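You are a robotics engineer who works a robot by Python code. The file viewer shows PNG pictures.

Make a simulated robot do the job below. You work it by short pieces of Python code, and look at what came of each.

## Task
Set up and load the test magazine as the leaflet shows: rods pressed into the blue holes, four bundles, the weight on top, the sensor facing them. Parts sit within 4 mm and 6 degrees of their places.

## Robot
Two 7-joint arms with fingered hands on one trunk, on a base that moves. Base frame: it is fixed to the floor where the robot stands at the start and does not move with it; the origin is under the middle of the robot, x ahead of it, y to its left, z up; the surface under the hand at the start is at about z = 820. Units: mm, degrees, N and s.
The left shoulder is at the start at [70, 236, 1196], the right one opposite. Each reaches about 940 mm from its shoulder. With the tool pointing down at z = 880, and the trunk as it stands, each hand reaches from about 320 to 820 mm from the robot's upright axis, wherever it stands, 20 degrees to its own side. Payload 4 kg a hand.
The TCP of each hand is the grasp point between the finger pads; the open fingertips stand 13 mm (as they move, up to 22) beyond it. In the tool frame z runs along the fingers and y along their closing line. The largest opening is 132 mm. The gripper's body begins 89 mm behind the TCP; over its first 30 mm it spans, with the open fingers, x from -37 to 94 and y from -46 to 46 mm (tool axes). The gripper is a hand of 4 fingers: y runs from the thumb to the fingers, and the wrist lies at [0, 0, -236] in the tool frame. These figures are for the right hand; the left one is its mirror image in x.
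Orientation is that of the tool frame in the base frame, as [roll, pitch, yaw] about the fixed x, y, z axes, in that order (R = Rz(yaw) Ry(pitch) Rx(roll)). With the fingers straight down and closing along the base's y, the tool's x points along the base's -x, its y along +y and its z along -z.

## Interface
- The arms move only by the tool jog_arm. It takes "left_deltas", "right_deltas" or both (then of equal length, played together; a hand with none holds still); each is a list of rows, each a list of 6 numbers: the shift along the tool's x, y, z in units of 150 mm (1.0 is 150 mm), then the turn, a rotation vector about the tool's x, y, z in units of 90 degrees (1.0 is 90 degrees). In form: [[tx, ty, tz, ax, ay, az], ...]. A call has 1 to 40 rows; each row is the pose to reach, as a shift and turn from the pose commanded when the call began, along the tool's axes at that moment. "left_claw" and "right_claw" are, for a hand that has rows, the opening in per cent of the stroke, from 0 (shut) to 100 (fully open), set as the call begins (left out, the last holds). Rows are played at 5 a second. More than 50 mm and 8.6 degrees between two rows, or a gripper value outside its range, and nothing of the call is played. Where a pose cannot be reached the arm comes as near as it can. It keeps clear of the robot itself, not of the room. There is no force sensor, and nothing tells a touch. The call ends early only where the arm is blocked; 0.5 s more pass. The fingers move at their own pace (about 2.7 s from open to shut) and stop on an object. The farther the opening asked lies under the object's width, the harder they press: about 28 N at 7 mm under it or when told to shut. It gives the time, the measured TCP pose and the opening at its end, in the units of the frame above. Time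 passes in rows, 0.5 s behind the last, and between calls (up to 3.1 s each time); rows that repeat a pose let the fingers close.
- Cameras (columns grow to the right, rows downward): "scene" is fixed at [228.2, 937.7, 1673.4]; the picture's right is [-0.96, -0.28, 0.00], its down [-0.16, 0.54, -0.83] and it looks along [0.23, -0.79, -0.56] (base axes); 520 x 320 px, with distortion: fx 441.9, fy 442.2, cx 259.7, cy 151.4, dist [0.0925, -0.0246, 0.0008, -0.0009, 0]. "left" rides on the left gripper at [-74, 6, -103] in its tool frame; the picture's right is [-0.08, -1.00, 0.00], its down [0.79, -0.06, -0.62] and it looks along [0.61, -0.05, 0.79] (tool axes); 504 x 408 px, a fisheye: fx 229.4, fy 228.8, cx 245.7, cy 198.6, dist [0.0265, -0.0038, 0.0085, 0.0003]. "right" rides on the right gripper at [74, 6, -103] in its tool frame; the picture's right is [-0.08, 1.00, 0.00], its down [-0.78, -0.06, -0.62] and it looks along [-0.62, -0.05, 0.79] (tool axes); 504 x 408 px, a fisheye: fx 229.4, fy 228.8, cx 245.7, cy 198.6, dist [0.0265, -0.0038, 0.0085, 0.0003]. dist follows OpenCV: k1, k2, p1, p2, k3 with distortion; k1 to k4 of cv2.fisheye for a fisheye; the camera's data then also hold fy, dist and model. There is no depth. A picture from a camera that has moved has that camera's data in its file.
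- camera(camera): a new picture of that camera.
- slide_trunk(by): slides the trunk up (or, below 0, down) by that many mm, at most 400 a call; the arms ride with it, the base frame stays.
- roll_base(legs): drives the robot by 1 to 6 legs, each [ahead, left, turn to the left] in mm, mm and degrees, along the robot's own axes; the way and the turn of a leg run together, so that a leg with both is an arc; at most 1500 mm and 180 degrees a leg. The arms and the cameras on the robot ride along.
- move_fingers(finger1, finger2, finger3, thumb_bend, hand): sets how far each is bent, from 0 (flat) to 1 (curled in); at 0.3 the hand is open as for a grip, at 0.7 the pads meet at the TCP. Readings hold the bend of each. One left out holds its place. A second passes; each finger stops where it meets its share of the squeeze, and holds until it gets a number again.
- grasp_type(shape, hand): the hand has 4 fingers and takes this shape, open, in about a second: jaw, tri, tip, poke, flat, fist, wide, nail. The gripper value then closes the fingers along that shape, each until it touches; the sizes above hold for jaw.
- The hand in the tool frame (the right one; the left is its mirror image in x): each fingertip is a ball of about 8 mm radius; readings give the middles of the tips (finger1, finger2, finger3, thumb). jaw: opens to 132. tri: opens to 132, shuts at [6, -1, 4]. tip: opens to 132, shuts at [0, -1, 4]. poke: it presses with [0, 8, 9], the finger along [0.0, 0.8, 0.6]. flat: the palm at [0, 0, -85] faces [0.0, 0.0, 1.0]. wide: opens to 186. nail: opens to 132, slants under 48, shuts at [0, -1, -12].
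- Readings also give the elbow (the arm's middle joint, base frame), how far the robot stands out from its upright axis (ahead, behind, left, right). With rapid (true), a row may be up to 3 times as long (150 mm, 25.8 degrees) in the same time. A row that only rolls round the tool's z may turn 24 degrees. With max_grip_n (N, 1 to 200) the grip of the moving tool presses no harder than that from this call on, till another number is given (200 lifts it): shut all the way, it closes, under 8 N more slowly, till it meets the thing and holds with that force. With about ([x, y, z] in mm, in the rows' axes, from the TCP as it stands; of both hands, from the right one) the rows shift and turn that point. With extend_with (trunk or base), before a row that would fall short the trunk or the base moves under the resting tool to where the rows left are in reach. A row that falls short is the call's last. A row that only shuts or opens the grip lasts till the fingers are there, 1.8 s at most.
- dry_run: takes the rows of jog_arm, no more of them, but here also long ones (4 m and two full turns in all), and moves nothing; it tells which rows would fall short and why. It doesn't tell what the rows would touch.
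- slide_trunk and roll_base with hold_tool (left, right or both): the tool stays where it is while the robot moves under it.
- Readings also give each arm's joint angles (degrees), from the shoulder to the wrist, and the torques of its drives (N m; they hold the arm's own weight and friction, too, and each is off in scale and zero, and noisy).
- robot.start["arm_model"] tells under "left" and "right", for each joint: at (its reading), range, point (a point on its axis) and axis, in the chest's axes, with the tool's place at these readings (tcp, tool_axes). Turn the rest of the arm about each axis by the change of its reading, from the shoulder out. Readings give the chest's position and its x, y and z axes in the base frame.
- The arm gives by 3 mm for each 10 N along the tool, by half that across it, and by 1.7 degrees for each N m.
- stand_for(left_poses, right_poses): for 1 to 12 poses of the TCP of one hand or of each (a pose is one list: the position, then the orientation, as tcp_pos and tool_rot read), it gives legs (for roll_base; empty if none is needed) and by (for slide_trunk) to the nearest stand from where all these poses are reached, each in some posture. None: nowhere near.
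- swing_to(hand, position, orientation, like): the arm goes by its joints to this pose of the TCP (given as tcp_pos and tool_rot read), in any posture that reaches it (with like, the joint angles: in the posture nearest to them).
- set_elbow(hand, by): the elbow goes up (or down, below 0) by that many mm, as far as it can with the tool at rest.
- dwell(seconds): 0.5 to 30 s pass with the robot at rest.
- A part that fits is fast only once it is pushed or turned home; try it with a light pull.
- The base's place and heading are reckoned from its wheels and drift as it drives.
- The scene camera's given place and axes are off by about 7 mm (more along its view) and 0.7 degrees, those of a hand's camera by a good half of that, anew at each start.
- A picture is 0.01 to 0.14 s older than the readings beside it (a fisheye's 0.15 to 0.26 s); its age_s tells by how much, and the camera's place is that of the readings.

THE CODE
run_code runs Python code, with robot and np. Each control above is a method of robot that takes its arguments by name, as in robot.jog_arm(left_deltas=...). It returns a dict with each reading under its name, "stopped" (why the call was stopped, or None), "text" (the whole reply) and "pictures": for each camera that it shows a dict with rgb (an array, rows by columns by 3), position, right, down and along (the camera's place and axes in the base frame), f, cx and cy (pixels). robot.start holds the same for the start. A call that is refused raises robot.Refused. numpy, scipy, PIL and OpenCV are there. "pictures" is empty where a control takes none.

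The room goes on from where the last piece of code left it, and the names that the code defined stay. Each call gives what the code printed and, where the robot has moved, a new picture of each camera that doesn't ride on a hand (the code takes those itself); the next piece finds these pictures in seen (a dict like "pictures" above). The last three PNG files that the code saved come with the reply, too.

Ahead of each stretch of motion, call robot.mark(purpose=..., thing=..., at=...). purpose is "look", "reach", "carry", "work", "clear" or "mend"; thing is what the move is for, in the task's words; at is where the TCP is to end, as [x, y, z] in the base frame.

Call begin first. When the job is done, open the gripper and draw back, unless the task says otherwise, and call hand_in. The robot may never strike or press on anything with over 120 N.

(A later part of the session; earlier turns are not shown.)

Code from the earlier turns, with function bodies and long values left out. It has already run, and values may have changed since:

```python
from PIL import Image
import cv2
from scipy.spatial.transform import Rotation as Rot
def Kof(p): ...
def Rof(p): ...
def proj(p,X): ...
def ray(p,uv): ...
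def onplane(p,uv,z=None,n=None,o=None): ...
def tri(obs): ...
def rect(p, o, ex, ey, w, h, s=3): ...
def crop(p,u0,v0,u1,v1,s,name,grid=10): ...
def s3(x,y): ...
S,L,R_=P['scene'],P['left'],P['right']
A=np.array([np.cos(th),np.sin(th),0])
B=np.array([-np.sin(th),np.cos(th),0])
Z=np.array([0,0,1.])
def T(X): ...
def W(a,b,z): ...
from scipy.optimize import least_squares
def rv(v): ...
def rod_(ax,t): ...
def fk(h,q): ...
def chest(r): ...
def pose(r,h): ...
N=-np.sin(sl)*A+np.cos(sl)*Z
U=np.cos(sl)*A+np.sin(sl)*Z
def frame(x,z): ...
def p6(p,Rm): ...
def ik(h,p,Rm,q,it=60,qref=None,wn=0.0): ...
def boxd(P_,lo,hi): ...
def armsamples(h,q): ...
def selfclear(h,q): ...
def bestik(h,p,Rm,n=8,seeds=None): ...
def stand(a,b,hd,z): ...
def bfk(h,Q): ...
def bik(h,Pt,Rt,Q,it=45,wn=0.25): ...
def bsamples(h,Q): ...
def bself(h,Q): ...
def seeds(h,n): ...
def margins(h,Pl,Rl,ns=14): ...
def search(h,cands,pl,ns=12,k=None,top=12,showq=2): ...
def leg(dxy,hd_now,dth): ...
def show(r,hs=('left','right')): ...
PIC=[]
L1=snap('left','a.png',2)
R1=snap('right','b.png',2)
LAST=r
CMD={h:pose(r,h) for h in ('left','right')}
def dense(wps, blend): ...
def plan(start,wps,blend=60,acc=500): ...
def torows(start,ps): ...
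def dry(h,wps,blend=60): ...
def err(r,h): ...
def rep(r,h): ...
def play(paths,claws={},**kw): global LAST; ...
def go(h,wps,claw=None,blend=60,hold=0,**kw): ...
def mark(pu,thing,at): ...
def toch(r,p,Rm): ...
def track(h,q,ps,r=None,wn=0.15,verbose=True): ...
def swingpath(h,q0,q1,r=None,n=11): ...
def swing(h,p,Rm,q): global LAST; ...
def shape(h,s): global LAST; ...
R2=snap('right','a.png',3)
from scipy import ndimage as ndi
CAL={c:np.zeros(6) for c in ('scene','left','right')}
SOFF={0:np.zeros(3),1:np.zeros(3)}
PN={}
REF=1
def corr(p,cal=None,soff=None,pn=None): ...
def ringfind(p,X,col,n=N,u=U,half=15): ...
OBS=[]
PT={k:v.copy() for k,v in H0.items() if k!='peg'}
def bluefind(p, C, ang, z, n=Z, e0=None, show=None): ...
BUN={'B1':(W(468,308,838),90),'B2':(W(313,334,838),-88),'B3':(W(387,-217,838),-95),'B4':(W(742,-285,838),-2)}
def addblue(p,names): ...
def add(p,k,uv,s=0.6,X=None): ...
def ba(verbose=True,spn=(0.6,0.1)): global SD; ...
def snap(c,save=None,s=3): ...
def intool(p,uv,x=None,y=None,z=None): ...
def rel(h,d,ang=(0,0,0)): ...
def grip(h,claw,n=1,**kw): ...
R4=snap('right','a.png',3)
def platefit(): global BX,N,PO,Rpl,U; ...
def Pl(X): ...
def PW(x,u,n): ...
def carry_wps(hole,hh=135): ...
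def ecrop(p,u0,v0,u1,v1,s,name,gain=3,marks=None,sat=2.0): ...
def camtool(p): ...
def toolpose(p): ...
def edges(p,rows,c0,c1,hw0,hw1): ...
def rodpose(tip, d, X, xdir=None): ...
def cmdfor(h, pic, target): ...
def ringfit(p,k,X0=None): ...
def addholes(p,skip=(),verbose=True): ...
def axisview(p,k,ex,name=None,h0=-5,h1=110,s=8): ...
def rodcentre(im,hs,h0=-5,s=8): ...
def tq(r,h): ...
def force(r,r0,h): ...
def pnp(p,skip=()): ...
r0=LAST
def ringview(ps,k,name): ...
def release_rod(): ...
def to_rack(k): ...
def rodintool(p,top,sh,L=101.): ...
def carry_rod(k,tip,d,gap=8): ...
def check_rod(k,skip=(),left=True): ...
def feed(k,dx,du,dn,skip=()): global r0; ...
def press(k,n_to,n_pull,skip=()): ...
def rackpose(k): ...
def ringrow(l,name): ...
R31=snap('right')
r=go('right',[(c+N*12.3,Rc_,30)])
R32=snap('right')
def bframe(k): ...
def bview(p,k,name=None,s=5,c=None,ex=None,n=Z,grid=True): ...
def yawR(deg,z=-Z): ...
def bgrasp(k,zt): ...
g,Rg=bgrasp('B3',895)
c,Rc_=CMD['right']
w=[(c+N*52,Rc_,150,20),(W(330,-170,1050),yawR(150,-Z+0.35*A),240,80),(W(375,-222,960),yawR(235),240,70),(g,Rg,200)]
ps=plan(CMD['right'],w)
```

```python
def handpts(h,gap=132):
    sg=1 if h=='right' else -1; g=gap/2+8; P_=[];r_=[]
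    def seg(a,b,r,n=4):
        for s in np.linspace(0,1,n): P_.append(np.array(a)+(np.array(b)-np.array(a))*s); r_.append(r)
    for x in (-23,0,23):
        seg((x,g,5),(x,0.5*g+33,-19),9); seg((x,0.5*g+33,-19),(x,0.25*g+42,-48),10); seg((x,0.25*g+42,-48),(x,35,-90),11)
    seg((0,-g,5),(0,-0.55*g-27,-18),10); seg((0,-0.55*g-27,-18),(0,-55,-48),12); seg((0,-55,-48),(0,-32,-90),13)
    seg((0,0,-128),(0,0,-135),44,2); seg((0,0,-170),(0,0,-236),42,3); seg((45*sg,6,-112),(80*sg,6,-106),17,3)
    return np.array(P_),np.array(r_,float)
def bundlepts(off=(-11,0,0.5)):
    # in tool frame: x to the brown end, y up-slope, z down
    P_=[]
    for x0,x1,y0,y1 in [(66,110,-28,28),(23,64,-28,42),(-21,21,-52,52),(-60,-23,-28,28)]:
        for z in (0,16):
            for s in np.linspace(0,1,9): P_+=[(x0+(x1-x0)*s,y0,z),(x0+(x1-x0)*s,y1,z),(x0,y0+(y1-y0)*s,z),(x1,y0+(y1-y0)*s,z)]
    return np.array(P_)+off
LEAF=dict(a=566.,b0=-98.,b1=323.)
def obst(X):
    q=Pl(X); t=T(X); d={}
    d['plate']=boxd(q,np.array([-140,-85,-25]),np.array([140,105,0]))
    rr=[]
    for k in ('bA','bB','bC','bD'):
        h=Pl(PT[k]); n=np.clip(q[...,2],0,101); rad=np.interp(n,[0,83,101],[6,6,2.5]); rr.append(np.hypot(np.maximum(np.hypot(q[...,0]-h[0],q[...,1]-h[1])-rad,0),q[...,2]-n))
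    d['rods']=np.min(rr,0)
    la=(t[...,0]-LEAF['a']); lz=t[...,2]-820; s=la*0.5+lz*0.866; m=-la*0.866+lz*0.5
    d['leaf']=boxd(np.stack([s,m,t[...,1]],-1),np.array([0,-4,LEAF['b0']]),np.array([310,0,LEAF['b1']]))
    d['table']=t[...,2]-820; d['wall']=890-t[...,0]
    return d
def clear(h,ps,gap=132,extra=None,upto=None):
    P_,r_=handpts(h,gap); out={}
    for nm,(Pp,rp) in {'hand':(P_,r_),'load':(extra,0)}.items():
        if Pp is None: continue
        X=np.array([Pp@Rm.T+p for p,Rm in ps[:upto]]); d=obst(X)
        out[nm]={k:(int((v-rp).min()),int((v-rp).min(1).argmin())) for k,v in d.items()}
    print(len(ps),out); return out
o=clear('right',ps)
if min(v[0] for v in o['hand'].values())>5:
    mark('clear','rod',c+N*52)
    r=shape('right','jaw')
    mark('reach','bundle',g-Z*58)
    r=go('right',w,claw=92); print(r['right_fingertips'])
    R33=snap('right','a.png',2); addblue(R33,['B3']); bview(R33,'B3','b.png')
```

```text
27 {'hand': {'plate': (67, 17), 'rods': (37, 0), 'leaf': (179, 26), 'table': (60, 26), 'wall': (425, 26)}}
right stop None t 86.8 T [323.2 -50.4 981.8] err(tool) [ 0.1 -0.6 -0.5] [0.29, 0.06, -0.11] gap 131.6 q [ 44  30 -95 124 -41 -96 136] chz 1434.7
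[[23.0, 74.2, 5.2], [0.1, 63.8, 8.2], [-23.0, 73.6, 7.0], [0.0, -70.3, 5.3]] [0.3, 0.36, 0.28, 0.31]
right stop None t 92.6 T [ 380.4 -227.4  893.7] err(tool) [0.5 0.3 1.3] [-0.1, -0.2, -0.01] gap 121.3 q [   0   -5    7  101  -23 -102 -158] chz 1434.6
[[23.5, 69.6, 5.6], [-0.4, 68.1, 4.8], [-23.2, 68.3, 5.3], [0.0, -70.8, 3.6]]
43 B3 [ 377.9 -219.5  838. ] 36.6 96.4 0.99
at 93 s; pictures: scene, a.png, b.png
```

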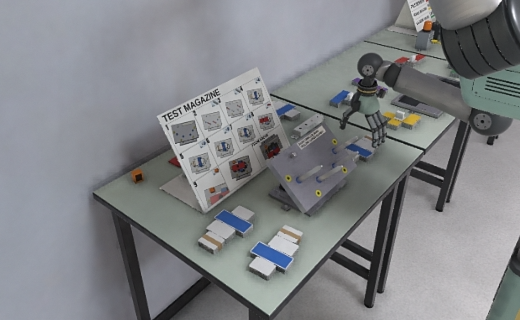

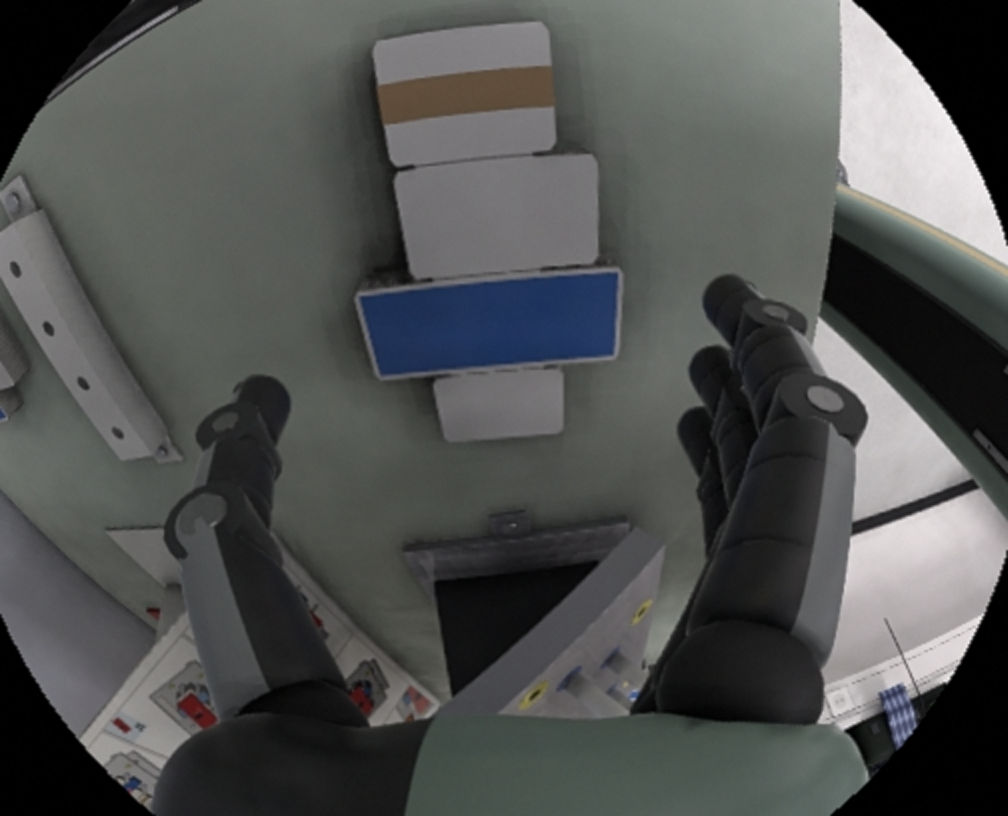

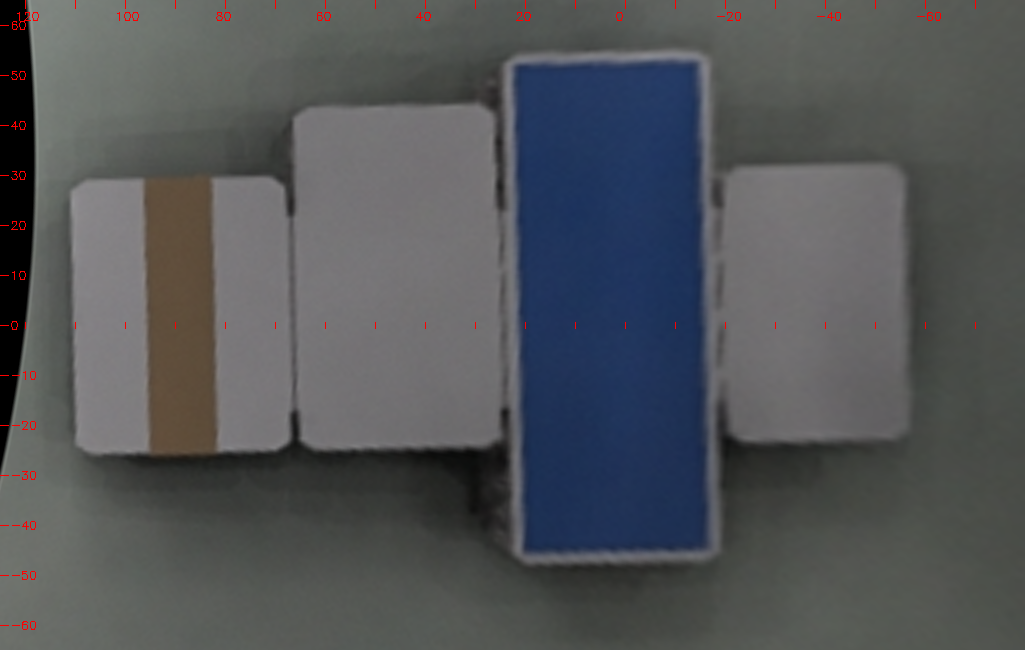

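```python
def ballrim(ct,c,R=8,n=40):
    v=c-ct['position']; d=np.linalg.norm(v); v/=d; a=np.cross(v,[0,1,0]); a/=np.linalg.norm(a); b=np.cross(v,a); an=np.linspace(0,2*np.pi,n,endpoint=False)
    cc=c-v*R*R/d; rr=R*np.sqrt(1-R*R/d/d); return proj(ct,cc+rr*(np.cos(an)[:,None]*a+np.sin(an)[:,None]*b))
TIPS={'right':np.array([[23,74.2,5],[0,74.0,5],[-23,74,5],[0,-75.6,3.8]]),'left':np.array([[-23,74.2,5],[0,74.2,5],[23,74,5],[0,-75.8,3.8]])}
def tipview(p,name):
    ct=camtool(p); ims=[]
    for c in TIPS[p['cam']]:
        u=proj(ct,c).astype(int); ecrop(p,u[0]-22,u[1]-22,u[0]+22,u[1]+22,9,'t.png',gain=1.8,sat=1,marks=ballrim(ct,c)); ims.append(np.array(Image.open('t.png')))
    return np.hstack(ims)
Image.fromarray(np.vstack([tipview(R1,''),tipview(R_,''),tipview(L1,'')])).save('a.png')
ba(); platefit()
Image.fromarray(np.vstack([tipview(R1,'')])).save('b.png')
print(camtool(R1)['position'],camtool(L1)['position']); c,ex,ey=bframe('B3'); print(T(c))
```

```text
scene [1.38, 2.61, 13.32, 0.13, -0.02, 0.3] [3.56, 3.48, 3.84, 0.16, 0.16, 0.17]
left [2.23, 0.42, -1.41, -0.12, 0.37, -0.09] [1.3, 1.48, 1.07, 0.15, 0.13, 0.11]
right [-0.56, -3.67, 2.02, 0.79, 0.7, 0.47] [0.49, 0.59, 0.92, 0.08, 0.07, 0.08]
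stands {0: [1.34, -0.89, 0.14]}
rms {0: 0.42, 1: 0.3, 2: 0.42, 3: 0.46, 4: 0.7, 5: 0.36, 6: 0.41, 7: 0.41, 9: 0.29, 10: 0.44, 11: 0.34, 12: 0.22, 13: 0.18, 14: 0.27, 15: 0.34, 16: 0.2, 18: 0.52, 20: 0.1, 21: 0.29, 22: 0.29, 23: 0.33, 24: 0.28, 26: 0.24, 27: 0.21, 28: 0.31, 29: 0.15, 30: 0.72, 32: 0.67, 34: 0.26, 35: 0.28, 36: 0.28, 38: 0.28, 40: 0.28, 41: 0.28, 42: 0.43, 43: 0.79}
bad []
N [-0.643, 0.0022, 0.7658] slope 40.02 BX [0.0079, 1.0, 0.0037] PO [375.2  42.3 918.9]
{'yA': [117.66, 21.85, -0.04], 'bA': [91.98, -0.07, -0.04], 'yB': [61.91, -61.79, 0.1], 'bB': [30.08, -34.13, 0.04], 'bC': [-53.78, -34.23, -0.04], 'yC': [-77.79, -62.05, -0.08], 'bD': [-91.98, 0.07, -0.04], 'yD': [-117.66, 22.07, 0.09]}
[ 75.6   5.3 -99.7] [ -76.7    3.8 -104.2]
[ 380.3 -216.6  835. ]
at 93 s; pictures: a.png, t.png, b.png
```

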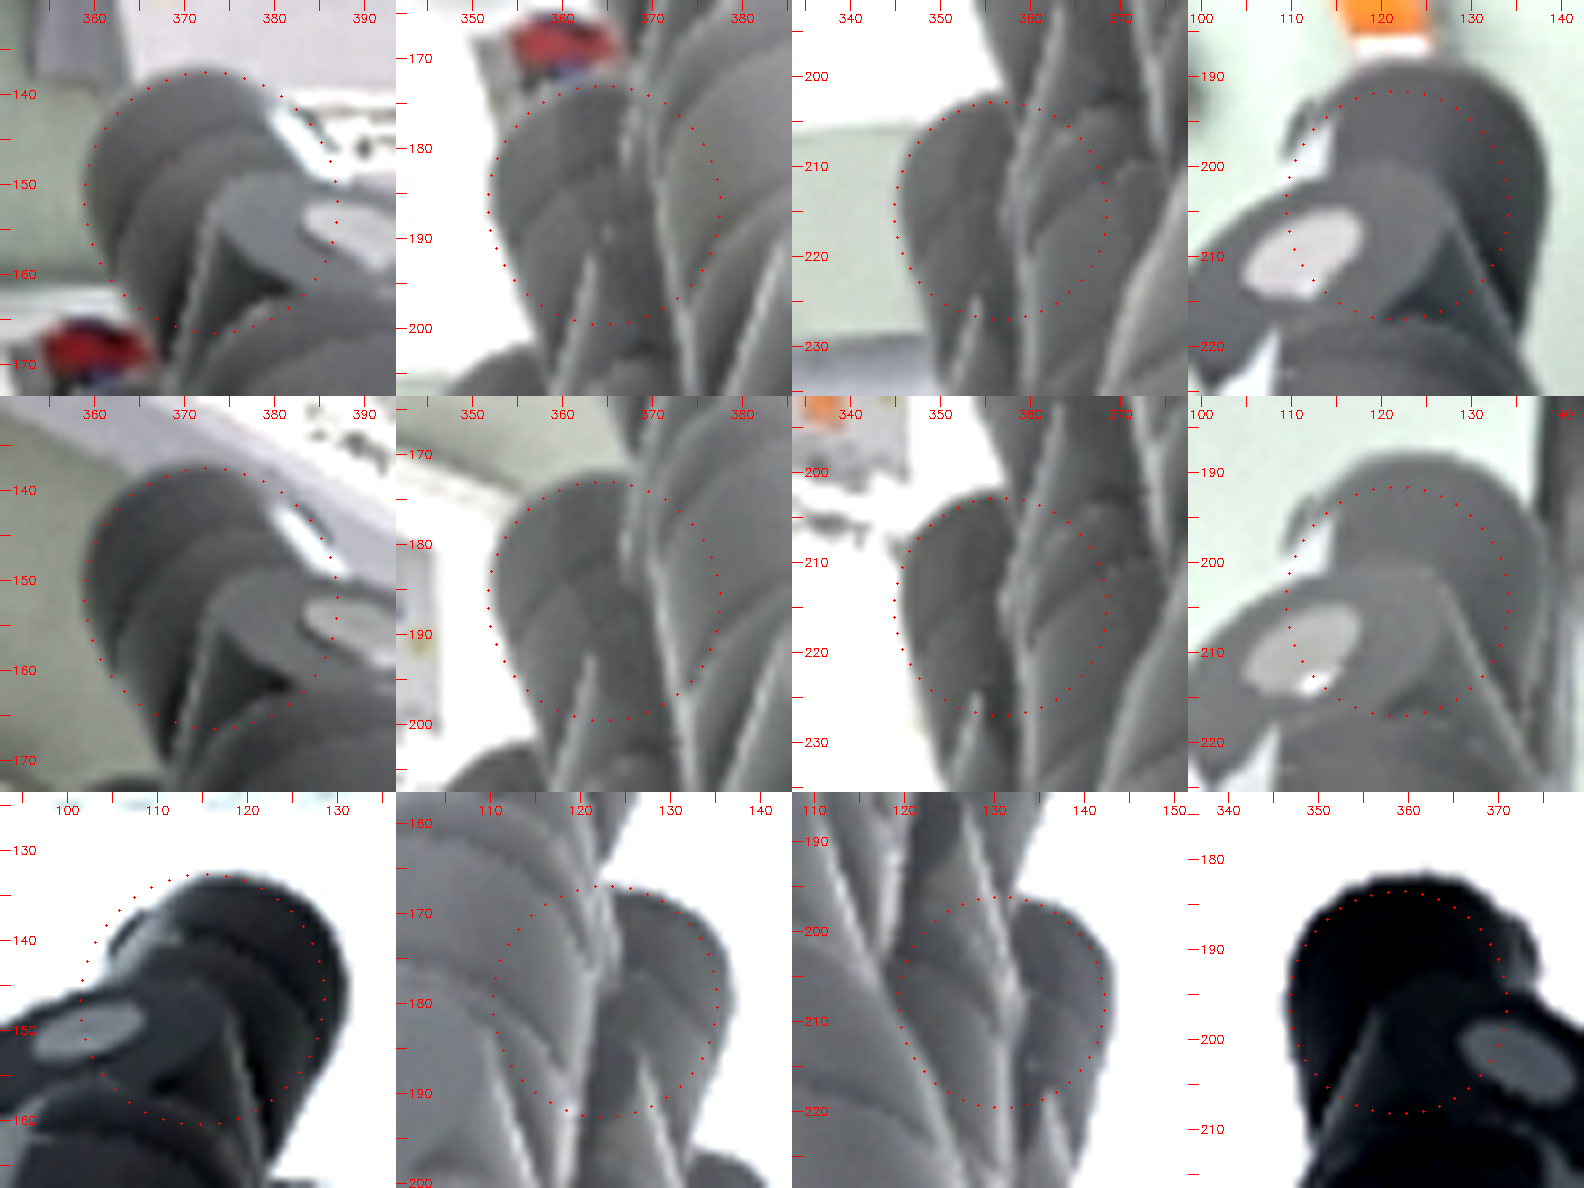

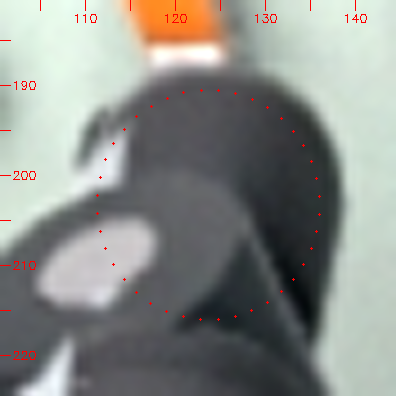

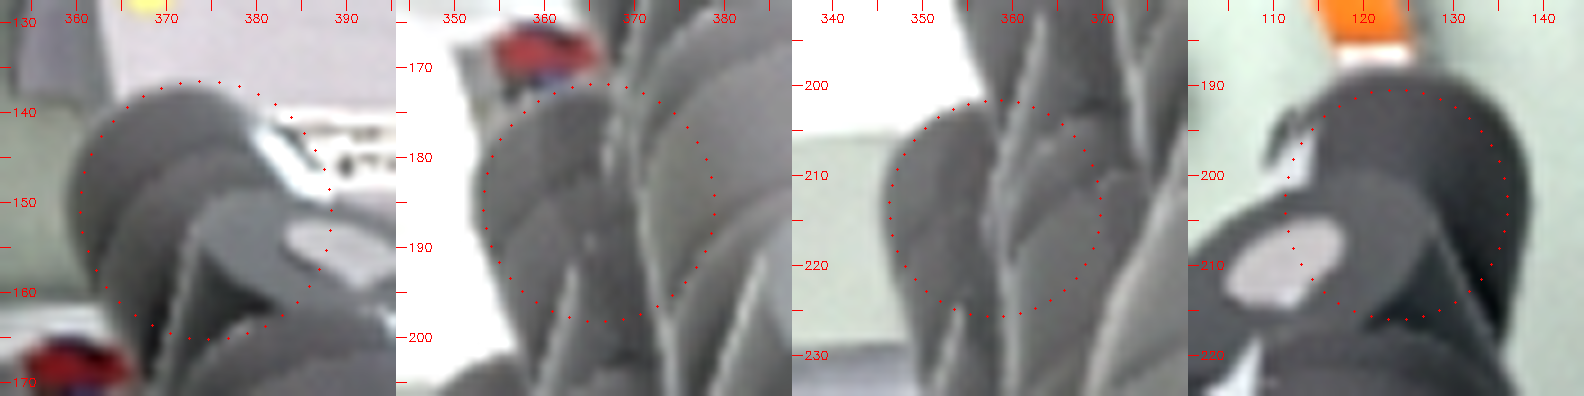

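```python
import inspect
TIPUV={'right':np.array([(372.6,151.8),(364.7,186.0),(357.2,214.3),(124.3,202.5)]),'left':np.array([(117.6,146.3),(124.7,179.7),(132,207.8),(360.5,195.8)])}
def mount(h):
    ps=[];Rs=[]
    for q in PIC:
        if q['cam']==h and h+'_tcp_pos' in q['r']:
            t,Rr=pose(q['r'],h); ps.append(Rr.T@(q['position']-t)); Rs.append(Rr.T@Rof(q).T)
    return np.mean(ps,0),Rot.from_matrix(Rs).mean().as_matrix(),np.std(ps,0)
print(mount('right'),mount('left'))
_m=mount('right'); MNT={'right':(_m[0],_m[1])}
Mx=np.diag([-1.,1,1]); MNT['left']=(Mx@_m[0],Mx@_m[1]@np.diag([-1.,1,1])); print(MNT['left'])
def camtool(p,d=None):
    h=p['cam']; pos,Rm=MNT[h]; d=CAL[h] if d is None else d
    pos=pos+Rm@d[:3]; Rm=Rm@rv(np.radians(d[3:])); q=dict(p); q['position']=pos; q['right'],q['down'],q['along']=Rm.T; return q
def ba(verbose=True,spn=(0.7,0.12)):
    cnt={}
    for o in OBS: cnt[o[1]]=cnt.get(o[1],0)+1
    ks=[k for k in cnt if cnt[k]>1]; obs=[o for o in OBS if o[1] in ks]; ids=sorted({o[0] for o in obs}); cams=list(CAL); sts=[s for s in SOFF if s!=REF]
    ix={}; x0=[]
    def reg(k,v): ix[k]=slice(len(x0),len(x0)+len(v)); x0.extend(v)
    for c in cams: reg(('c',c),CAL[c])
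    for s in sts: reg(('s',s),SOFF[s])
    for i in ids: reg(('p',i),PN.get(i,np.zeros(6)))
    for k in ks: reg(('x',k),PT[k])
    by={i:[o for o in obs if o[0]==i] for i in ids}
    def picres(x,i):
        p=PIC[i]; q=corr(p,x[ix['c',p['cam']]],x[ix['s',p['stand']]] if p['stand'] in sts else np.zeros(3),x[ix['p',i]])
        X=np.array([x[ix['x',o[1]]] for o in by[i]]); return ((proj(q,X)-np.array([o[2] for o in by[i]]))/np.array([o[3] for o in by[i]])[:,None]).ravel()
    pw=np.zeros(len(x0))
    for c in cams: pw[ix['c',c]]=1/np.array([5,5,8,.5,.5,.5] if c=='scene' else [2.5,2.5,2.5,.35,.35,.35])
    for s in sts: pw[ix['s',s]]=1/np.array([8,8,1.]) if s<=1 else 1/np.array([30,30,2.])
    for i in ids: pw[ix['p',i]]=1/np.array([spn[0]]*3+[spn[1]]*3)*(20 if PIC[i]['cam']=='scene' else 1)
    x=np.array(x0,float)
    for it in range(5):
        Hh=np.diag(pw**2+1e-8); g=pw**2*x; rs={}
        for h,p in (('right',R1),('left',L1)):
            s=ix['c',h]; f=lambda d:((proj(camtool(p,d),TIPS[h])-TIPUV[h])/0.6).ravel(); r0=f(x[s]); J=np.array([(f(x[s]+e*1e-3)-r0)/1e-3 for e in np.eye(6)]).T
            Hh[s,s]+=J.T@J; g[s]+=J.T@r0; rs[h]=r0
        for i in ids:
            p=PIC[i]; r0=picres(x,i); rs[i]=r0
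            cols=list(range(*ix['c',p['cam']].indices(len(x))))+list(range(*ix['p',i].indices(len(x))))+(list(range(*ix['s',p['stand']].indices(len(x)))) if p['stand'] in sts else [])
            J=np.zeros((len(r0),len(x)))
            for c in cols:
                y=x.copy(); y[c]+=1e-3; J[:,c]=(picres(y,i)-r0)/1e-3
            for d in range(3):
                y=x.copy()
                for o in by[i]: y[ix['x',o[1]].start+d]+=1e-3
                dr=(picres(y,i)-r0)/1e-3
                for j,o in enumerate(by[i]): J[2*j:2*j+2,ix['x',o[1]].start+d]=dr[2*j:2*j+2]
            w=1/np.maximum(1,abs(r0)/2); Hh+=J.T@(J*w[:,None]); g+=J.T@(r0*w)
        x-=np.linalg.solve(Hh,g)
    sd=np.sqrt(np.diag(np.linalg.inv(Hh))); global SD; SD={k:sd[ix['x',k]] for k in ks}
    for c in cams: CAL[c]=x[ix['c',c]].copy()
    for s in sts: SOFF[s]=x[ix['s',s]].copy()
    for i in ids: PN[i]=x[ix['p',i]].copy()
    for k in ks: PT[k]=x[ix['x',k]].copy()
    if verbose:
        for c in cams: print(c,CAL[c].round(2).tolist(),sd[ix['c',c]].round(2).tolist())
        print('stands',{s:SOFF[s].round(2).tolist() for s in sts})
        print('rms',{i:round(float(np.sqrt((rs[i]**2).mean())),2) for i in rs if np.sqrt((rs[i]**2).mean())>0.55})
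        print('bad',[(i,o[1],rs[i][2*j:2*j+2].round(1).tolist()) for i in ids for j,o in enumerate(by[i]) if abs(rs[i][2*j:2*j+2]).max()>3])
ba(); platefit(); print(camtool(R1)['position'],camtool(L1)['position'],PN[R33['id']])
for k in BUN:
    c,ex,ey=bframe(k); print(k,T(c),'ang',np.degrees(np.arctan2(ex@B,ex@A)).round(1),[round(float(np.linalg.norm(PT[f'{k}_{i}']-PT[f'{k}_{(i+1)%4}'])),1) for i in range(4)])
t,Rr=toolpose(R33); c,ex,ey=bframe('B3'); print('tool',T(t),'B3 in tool',Rr.T@(c-t),(Rr.T@ex).round(3).tolist())
bview(R33,'B3','b.png')
```

```text
(array([  74. ,    5.8, -103.5]), array([[-0.1, -0.8, -0.6],
       [ 1. , -0.1, -0. ],
       [ 0. , -0.6,  0.8]]), array([0.7, 0.8, 1. ])) (array([ -76. ,    6. , -102.9]), array([[-0.1,  0.8,  0.6],
       [-1. , -0.1, -0. ],
       [-0. , -0.6,  0.8]]), array([0.8, 0.9, 0.5]))
(array([ -74. ,    5.8, -103.5]), array([[-0.1,  0.8,  0.6],
       [-1. , -0.1, -0. ],
       [-0. , -0.6,  0.8]]))
scene [0.69, 3.04, 13.33, 0.14, 0.01, 0.2] [3.52, 3.46, 3.5, 0.16, 0.16, 0.17]
left [0.08, -2.04, -2.79, -0.36, 0.47, -0.06] [0.46, 0.34, 0.4, 0.11, 0.11, 0.09]
right [-0.19, -3.83, 1.06, 0.77, 0.68, 0.4] [0.33, 0.27, 0.34, 0.08, 0.08, 0.08]
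stands {0: [1.15, -1.36, 0.18]}
rms {'right': 0.71, 'left': 0.55, 4: 0.69, 30: 0.67, 32: 0.62, 43: 0.74}
bad []
N [-0.6423, 0.0026, 0.7664] slope 39.96 BX [0.0076, 1.0, 0.0029] PO [375.1  42.9 919.4]
{'yA': [117.76, 21.87, -0.05], 'bA': [92.05, -0.07, -0.04], 'yB': [61.96, -61.85, 0.11], 'bB': [30.1, -34.16, 0.06], 'bC': [-53.82, -34.26, -0.03], 'yC': [-77.88, -62.1, -0.11], 'bD': [-92.05, 0.07, -0.04], 'yD': [-117.75, 22.09, 0.1]}
[  76.3    5.8 -100.4] [ -77.3    5.9 -104.5] [-0.7  1.2 -0.3 -0.1 -0.1  0.1]
B1 [467.7 303.3 837.1] ang 92.5 [37.2, 98.6, 36.6, 98.1]
B2 [312.5 334.2 837.8] ang -85.1 [38.5, 100.3, 38.0, 99.9]
B3 [ 380.2 -216.3  835.5] ang -95.8 [38.0, 99.9, 37.2, 99.5]
B4 [ 737.4 -287.2  835.7] ang -4.6 [36.7, 99.2, 36.7, 99.6]
tool [ 380.6 -226.3  895.1] B3 in tool [-9.6  1.4 59.7] [1.0, -0.008, -0.007]
at 93 s; pictures: b.png
```

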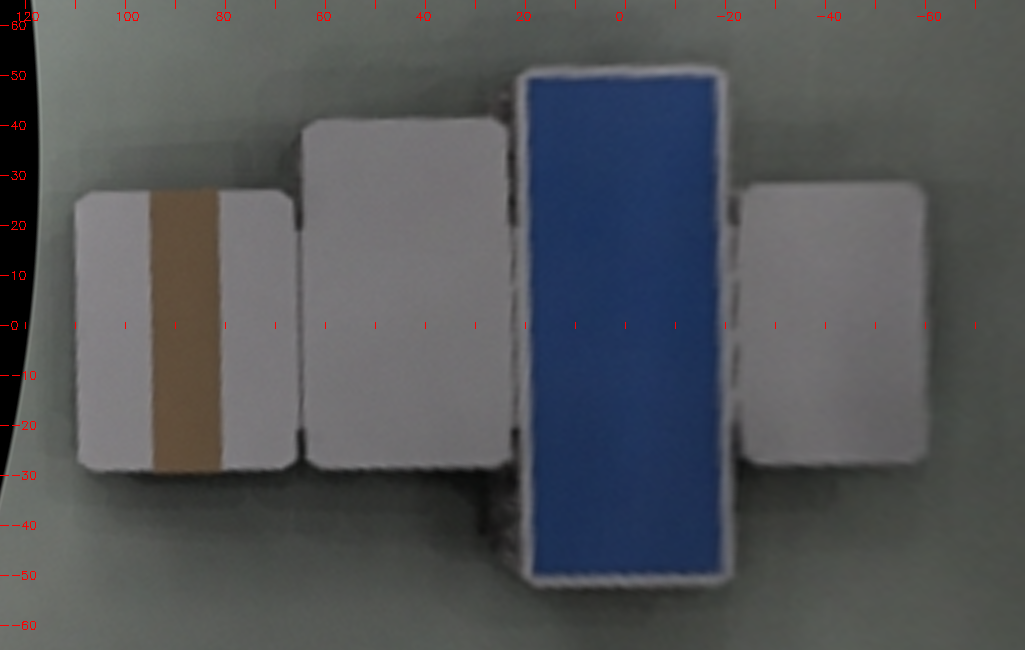

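```python
def _e(x0,y0,x1,y1,n,nx,ny,ch): return [(x0+(x1-x0)*s,y0+(y1-y0)*s,nx,ny,ch) for s in np.linspace(0,1,n)]
BE=np.array(_e(18.9,-45,18.9,45,16,1,0,0)+_e(-18.9,-45,-18.9,45,16,-1,0,0)+_e(-15,49.9,15,49.9,7,0,1,0)+_e(-15,-49.9,15,-49.9,7,0,-1,0)
 +_e(81.2,-24,81.2,24,10,-1,0,1)+_e(94.8,-24,94.8,24,10,1,0,1)
 +_e(110,-22,110,22,8,1,0,2)+_e(-60,-22,-60,22,8,-1,0,2)+_e(70,28,106,28,7,0,1,2)+_e(70,-28,106,-28,7,0,-1,2)+_e(27,-28,60,-28,7,0,-1,2)+_e(27,42,60,42,7,0,1,2)+_e(-56,28,-27,28,7,0,1,2)+_e(-56,-28,-27,-28,7,0,-1,2))
def bfit(q,c,Rb,name=None,prior=(8,8,5,1.5,1.5,4),hand=None,win=(6,3,2,1.5),E=None):
    # q: picture with pose (world or tool frame); Rb columns: brown end, up-slope side, and into the bundle (like the tool's axes)
    E=BE if E is None else E
    im=q['rgb'].astype(np.float32); ch=[im[...,2]-im[...,0],im[...,0]-im[...,2],im.mean(2)]; x=np.zeros(6)
    P0=np.c_[E[:,:2],np.zeros(len(E))]; Nn=np.c_[E[:,2:4],np.zeros(len(E))]
    def tf(x,P_): return (P_@rv(np.radians(x[3:])).T+x[:3])@Rb.T+c
    for w in win:
        ss=np.arange(-w-1,w+1.01,0.25); uv=proj(q,tf(x,P0[:,None]+Nn[:,None]*ss[None,:,None])); ok=(uv[...,0]>1).all(1)&(uv[...,1]>1).all(1)&(uv[...,0]<im.shape[1]-2).all(1)&(uv[...,1]<im.shape[0]-2).all(1)
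        if hand is not None:
            X=tf(x,P0); d=X-q['position']; Ld=np.linalg.norm(d,axis=1); d/=Ld[:,None]; hp=hand[0]-q['position']; al=d@hp.T; ds=np.sqrt(np.maximum(0,(hp**2).sum(1)[None]-al**2))
            ok&=~((ds<hand[1][None]+2)&(al>30)&(al<Ld[:,None]+8)).any(1)
        tg=np.zeros((len(E),2))
        for i in np.nonzero(ok)[0]:
            pr=ndi.map_coordinates(ch[int(E[i,4])],[uv[i,:,1],uv[i,:,0]],order=1); g=-np.gradient(ndi.gaussian_filter1d(pr,2)); g=abs(g) if E[i,4]==2 else g
            j=4+np.argmax(g[4:-4])
            if g[j]<0.6 or j in (4,len(g)-5): ok[i]=False; continue
            dl=np.clip((g[j-1]-g[j+1])/(2*(g[j-1]-2*g[j]+g[j+1])-1e-9),-1,1); tg[i]=uv[i,j]+dl*(uv[i,j+1]-uv[i,j])
        tn=proj(q,tf(x,P0+np.cross(Nn,[0,0,1])))-proj(q,tf(x,P0)); nn=np.c_[tn[:,1],-tn[:,0]]; nn/=np.linalg.norm(nn,axis=1)[:,None]
        f=lambda x: np.r_[((proj(q,tf(x,P0[ok]))-tg[ok])*nn[ok]).sum(1)/0.6,x/np.array(prior)]
        s=least_squares(f,x,loss='soft_l1'); x=s.x
    if name:
        s_=3; o=cv2.resize(q['rgb'],None,fx=s_,fy=s_,interpolation=cv2.INTER_CUBIC); uv=(proj(q,tf(x,P0))+0.5)*s_
        for (u,v),k in zip(uv,ok): cv2.circle(o,(int(u),int(v)),2,(255,0,0) if k else (255,255,0),-1)
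        Image.fromarray(o).save(name)
    print('bfit n',ok.sum(),'med',round(float(np.median(abs(s.fun[:-6]))*0.6),2),'d',x.round(2).tolist())
    return tf(x,np.zeros(3)),Rb@rv(np.radians(x[3:]))
def finehand(h,gap):
    P_,r_=handpts(h,gap); return P_[:-8],r_[:-8]
cb,Rb=bfit(camtool(R33),np.array([-9.6,1.4,59.7]),np.eye(3),'a.png',hand=finehand('right',121)); print(cb,np.degrees(Rot.from_matrix(Rb).as_rotvec()))
```

```text
bfit n 124 med 0.12 d [-0.12, -0.19, 0.28, 0.2, 0.27, -1.12]
[-9.7  1.2 60. ] [ 0.2  0.3 -1.1]
at 93 s; pictures: a.png
```

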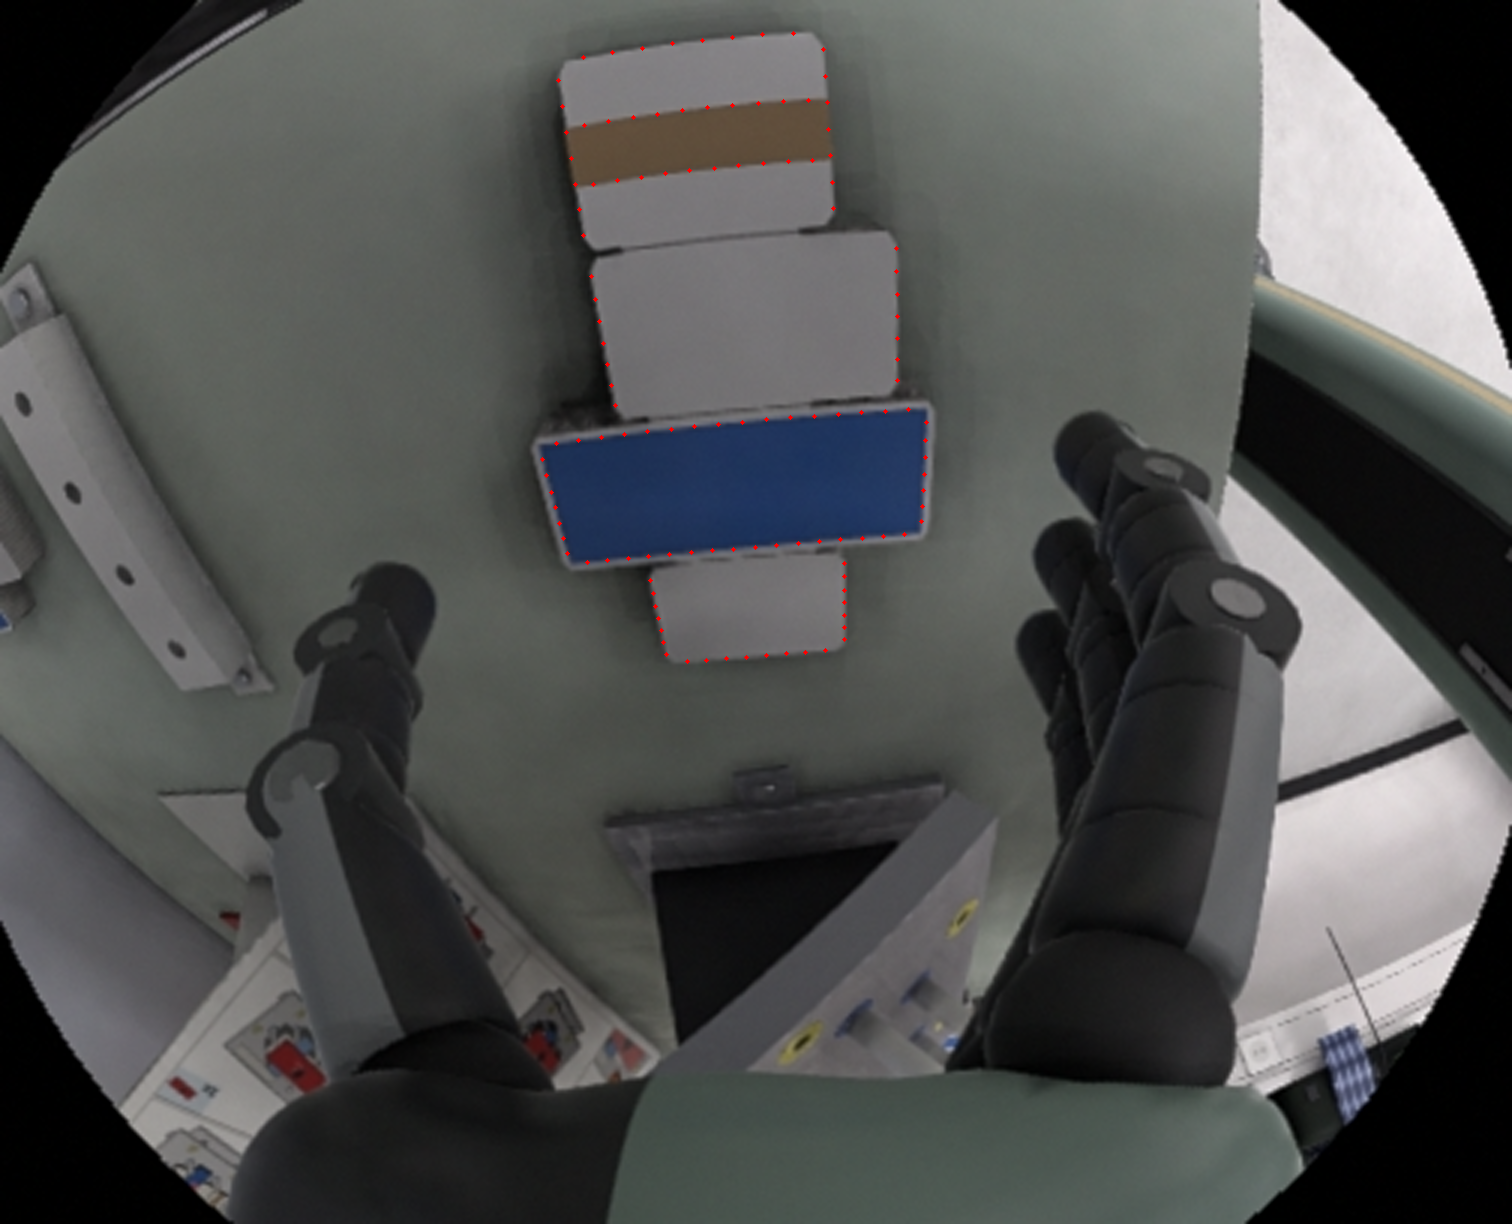

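```python
def descend_grip(h,cb,Rb,zt=0.0):
    yaw=np.degrees(np.arctan2(Rb[1,0],Rb[0,0])); Rz=rv(Z*np.radians(yaw)); d=cb-Rz@np.array([-11.5,-0.5,zt])
    p1,R1_=rel(h,[d[0],d[1],d[2]-30],(0,0,yaw)); p2,R2_=rel(h,d,(0,0,yaw))
    go(h,[(p1,R1_,120,15),(p2,R2_,70)])
    r=grip(h,0); print(r[h+'_fingertips'],r[h+'_bend']); return r
r=descend_grip('right',cb,Rb)
R34=snap('right'); cb,Rb=bfit(camtool(R34),np.array([-11.5,-0.5,0]),np.eye(3),'a.png',hand=finehand('right',100)); print(cb,np.degrees(Rot.from_matrix(Rb).as_rotvec()))
```

```text
right stop None t 94.1 T [ 378.5 -227.8  834.7] err(tool) [-0.7  0.7  0.3] [-0.2, -0.1, -0.19] gap 121.3 q [   0   -1    5   92  -24  -92 -155] chz 1434.6
right stop None t 95.6 T [ 378.6 -228.   834.8] err(tool) [-0.5  0.6  0.2] [-0.2, -0.1, -0.19] gap 99.6 q [   0   -1    5   92  -24  -92 -155] chz 1434.6
[[22.3, 53.3, 5.0], [-0.1, 57.2, 4.8], [-23.6, 57.5, 4.8], [-0.2, -62.5, 4.0]] [0.43, 0.4, 0.4, 0.39]
bfit n 109 med 0.14 d [-0.02, -1.37, -2.83, 0.03, 0.27, 1.83]
[-11.5  -1.9  -2.8] [0.  0.3 1.8]
at 96 s; pictures: scene, a.png
```

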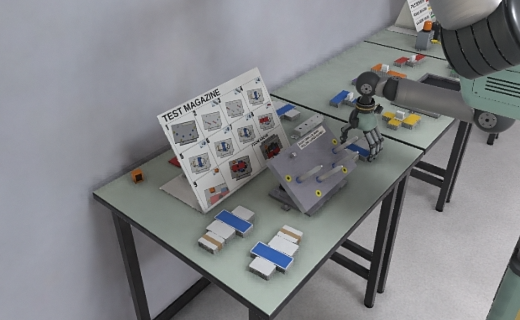

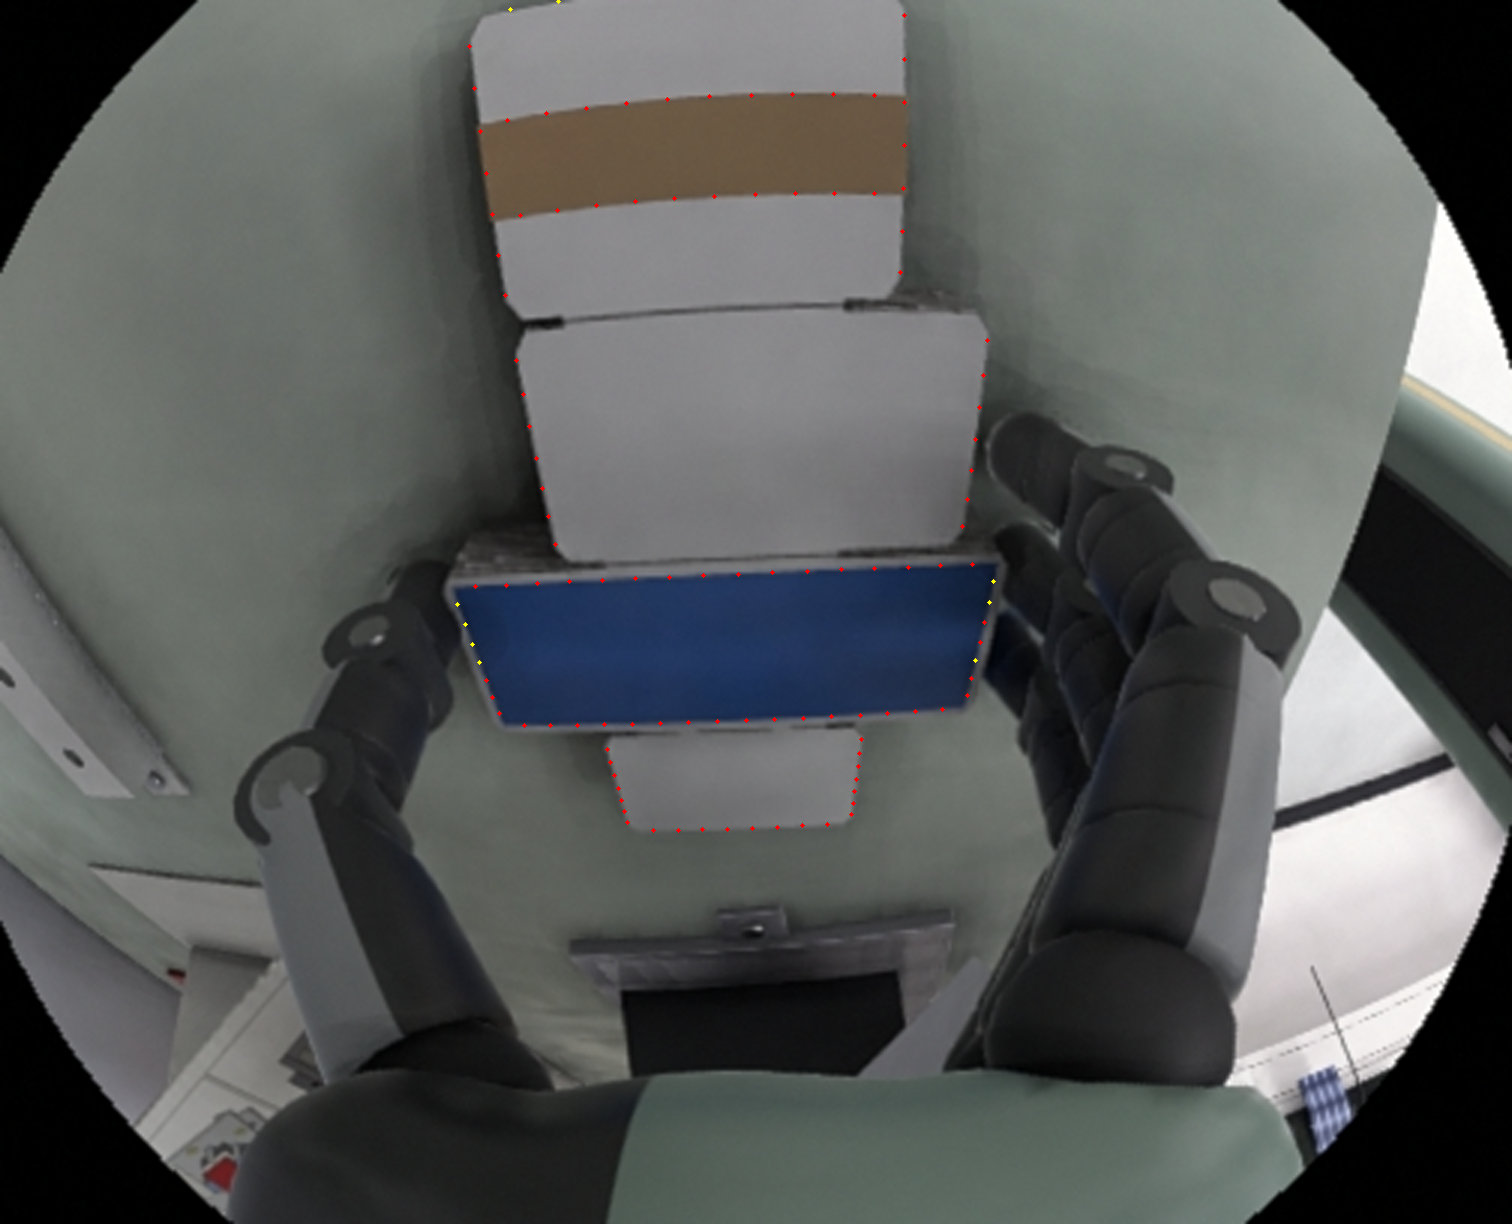

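```python
TB=16.3
def bplace(cb,Rb,ntop,x=-25,u=1.2):
    Rw=frame(BX,-N); Rm=Rw@Rb.T; return PW(x,u,ntop)-Rm@cb,Rm
def bpts(cb,Rb): return bundlepts((0,0,0))@Rb.T+cb
g,Rg=bplace(cb,Rb,107+TB); c,Rc_=CMD['right']
w=[(c+Z*35,Rc_,130,20),(W(372,-235,960),yawR(215),240,70),(W(345,-190,1050),yawR(135,-Z+0.3*A),240,70),(g+N*22-BX*50+U*10,frame(B-0.15*A,-N),240,45),(g,Rg,130)]
ps=plan(CMD['right'],w); clear('right',ps[2:],100,bpts(cb,Rb)); clear('right',ps[2:-2],100,bpts(cb,Rb))
dry('right',w+[(g-N*107,Rg)])
clear('right',[(g-N*d,Rg) for d in range(0,108,4)],100,bpts(cb,Rb))
```

```text
27 {'hand': {'plate': (71, 9), 'rods': (20, 24), 'leaf': (191, 0), 'table': (46, 0), 'wall': (442, 0)}, 'load': {'plate': (56, 0), 'rods': (7, 26), 'leaf': (165, 0), 'table': (48, 0), 'wall': (442, 6)}}
25 {'hand': {'plate': (71, 9), 'rods': (20, 24), 'leaf': (191, 0), 'table': (46, 0), 'wall': (442, 0)}, 'load': {'plate': (56, 0), 'rods': (19, 24), 'leaf': (165, 0), 'table': (48, 0), 'wall': (442, 6)}}
31 every row is in reach
right fingertips at the last pose, as now bent (base frame): [[400.0, -112.0, 961.0], [395.0, -134.0, 964.0], [386.0, -156.0, 965.0], [308.0, -100.0, 888.0]]
27 {'hand': {'plate': (1, 26), 'rods': (14, 26), 'leaf': (196, 26), 'table': (62, 26), 'wall': (466, 26)}, 'load': {'plate': (3, 26), 'rods': (1, 21), 'leaf': (199, 26), 'table': (69, 26), 'wall': (476, 26)}}
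at 96 s; pictures: scene
```

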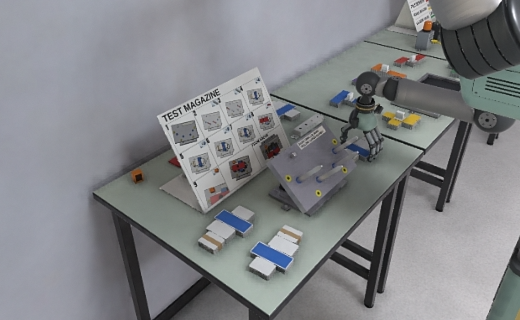

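```python
def bcheck(h,cb,Rb,skip=(),name='a.png'):
    p=snap(h); t,Rr=pnp(p,skip); print([o[1] for o in OBS if o[0]==p['id']])
    cb,Rb=bfit(camtool(p),cb,Rb,name,hand=finehand(h,100)); print('in hand',cb,np.degrees(Rot.from_matrix(Rb).as_rotvec()))
    print('on plate',Pl(t+Rr@cb),np.degrees(Rot.from_matrix(frame(BX,-N).T@Rr@Rb).as_rotvec()).round(2).tolist())
    im=np.array(Image.open(name)); q=corr(p)
    for k in ('bA','bB','bC','bD'):
        u=(proj(q,PT[k]+N*101)+0.5)*3; cv2.circle(im,(int(u[0]),int(u[1])),3,(0,255,0),-1)
    Image.fromarray(im).save(name)
    return p,cb,Rb
mark('carry','bundle',g-N*107)
r=go('right',w,hold=2); print(r['right_fingertips'])
R35,cb,Rb=bcheck('right',cb,Rb)
```

```text
right stop None t 102.3 T [ 299.2   30.6 1013.4] err(tool) [ 0.9 -0.3 -0.4] [0.18, 0.01, -0.13] gap 0.0 q [  30   18  -81  122  -28 -105  107] chz 1434.6
[[22.6, -6.8, 0.2], [-0.1, 10.1, 7.3], [-23.7, -7.5, -0.1], [0.2, 0.5, -1.3]]
45 n 4 pn [-0.02, -0.57, 1.05, 0.02, -0.03, 0.05] cost 1.5 tool [-13.4   2.8 119.7] cmd [-13.4   2.7 120.4] read [-12.5   2.4 120.8]
['bA', 'yB', 'bB', 'yC']
bfit n 29 med 0.8 d [4.62, 0.96, -3.94, 8.12, 3.35, -0.47]
in hand [-7.  -0.8 -6.8] [8.1 3.8 1.3]
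on plate [-20.4   2.3 126.5] [8.27, 3.33, -0.6]
at 103 s; pictures: scene, a.png
```

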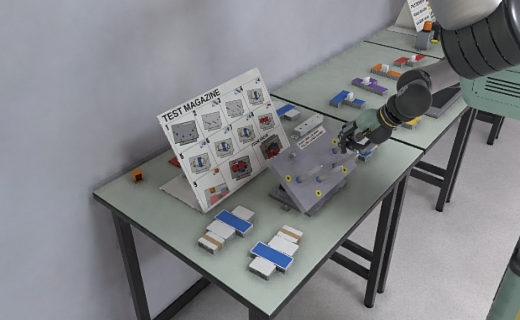

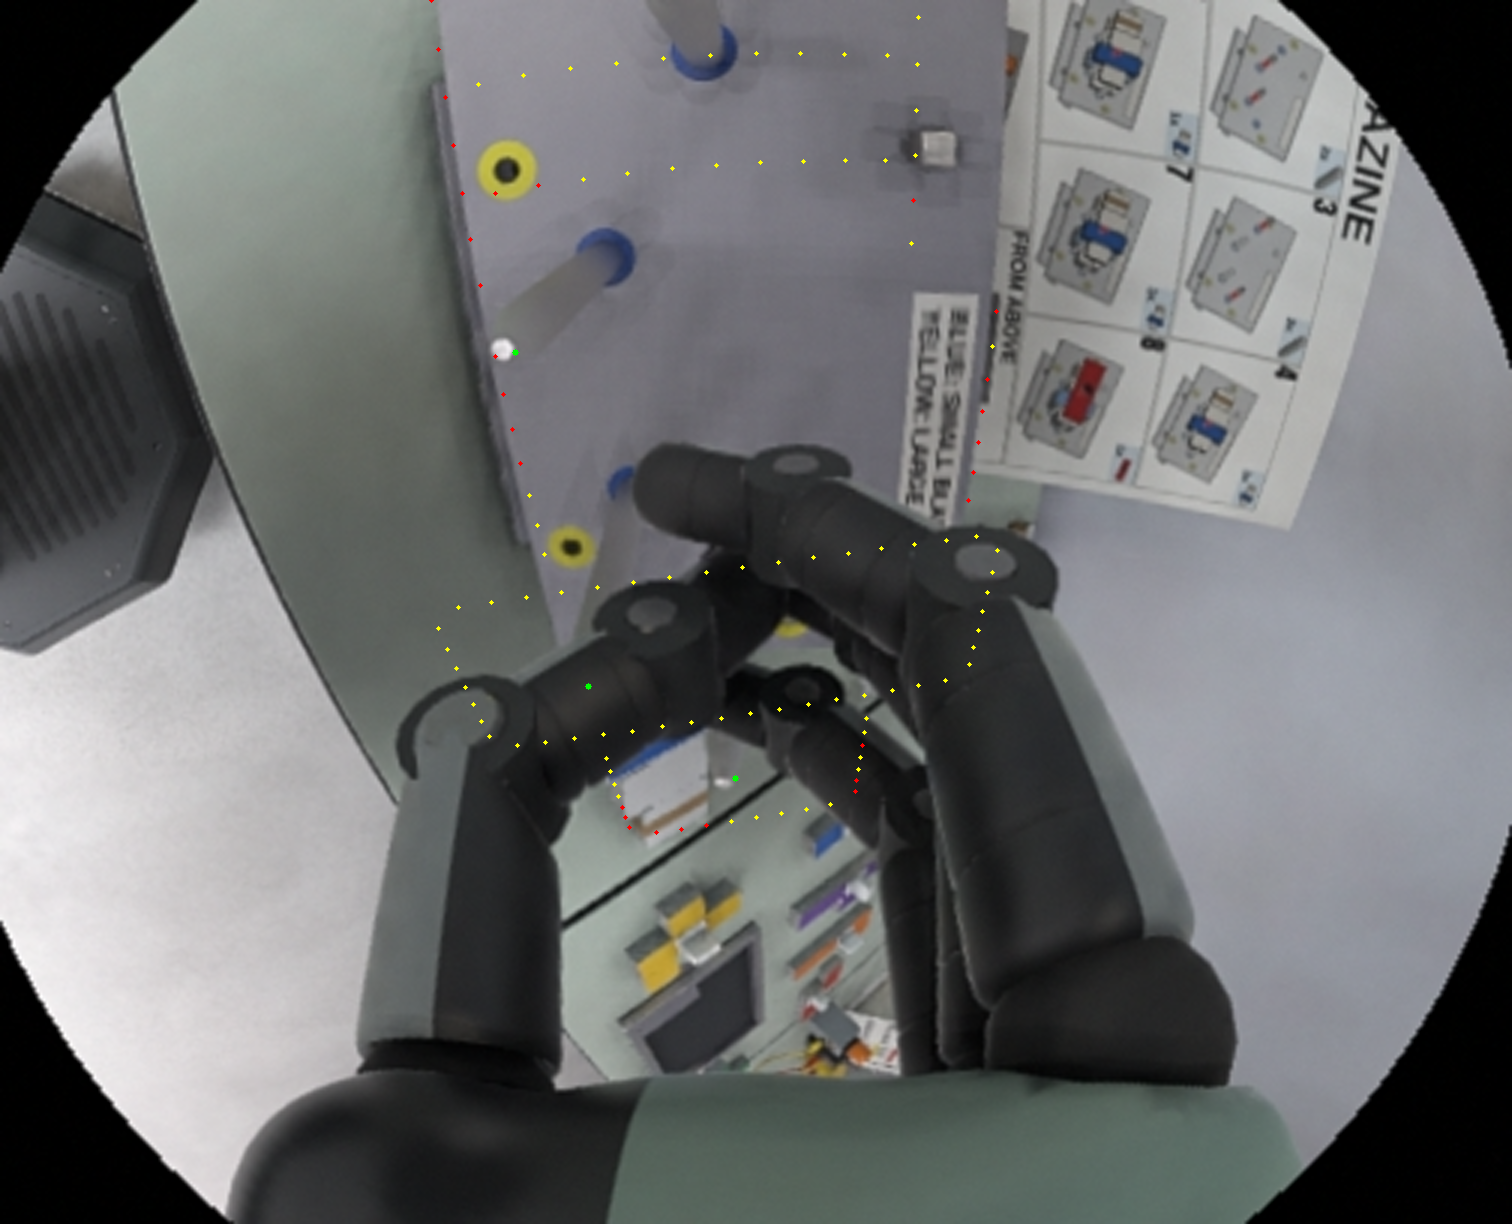

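```python
L8=snap('left'); ecrop(L8,250,30,380,150,8,'a.png',gain=1.3,sat=1); S3=seen['scene']; crop(S3,320,110,410,185,12,'b.png')
print(LAST['right_bend'])
Image.fromarray(np.vstack([bview(L8,'B3'),bview(L1,'B3')])).save('c.png')
```

```text
[0.77, 0.68, 0.77, 0.75]
at 105 s; pictures: a.png, b.png, c.png
```

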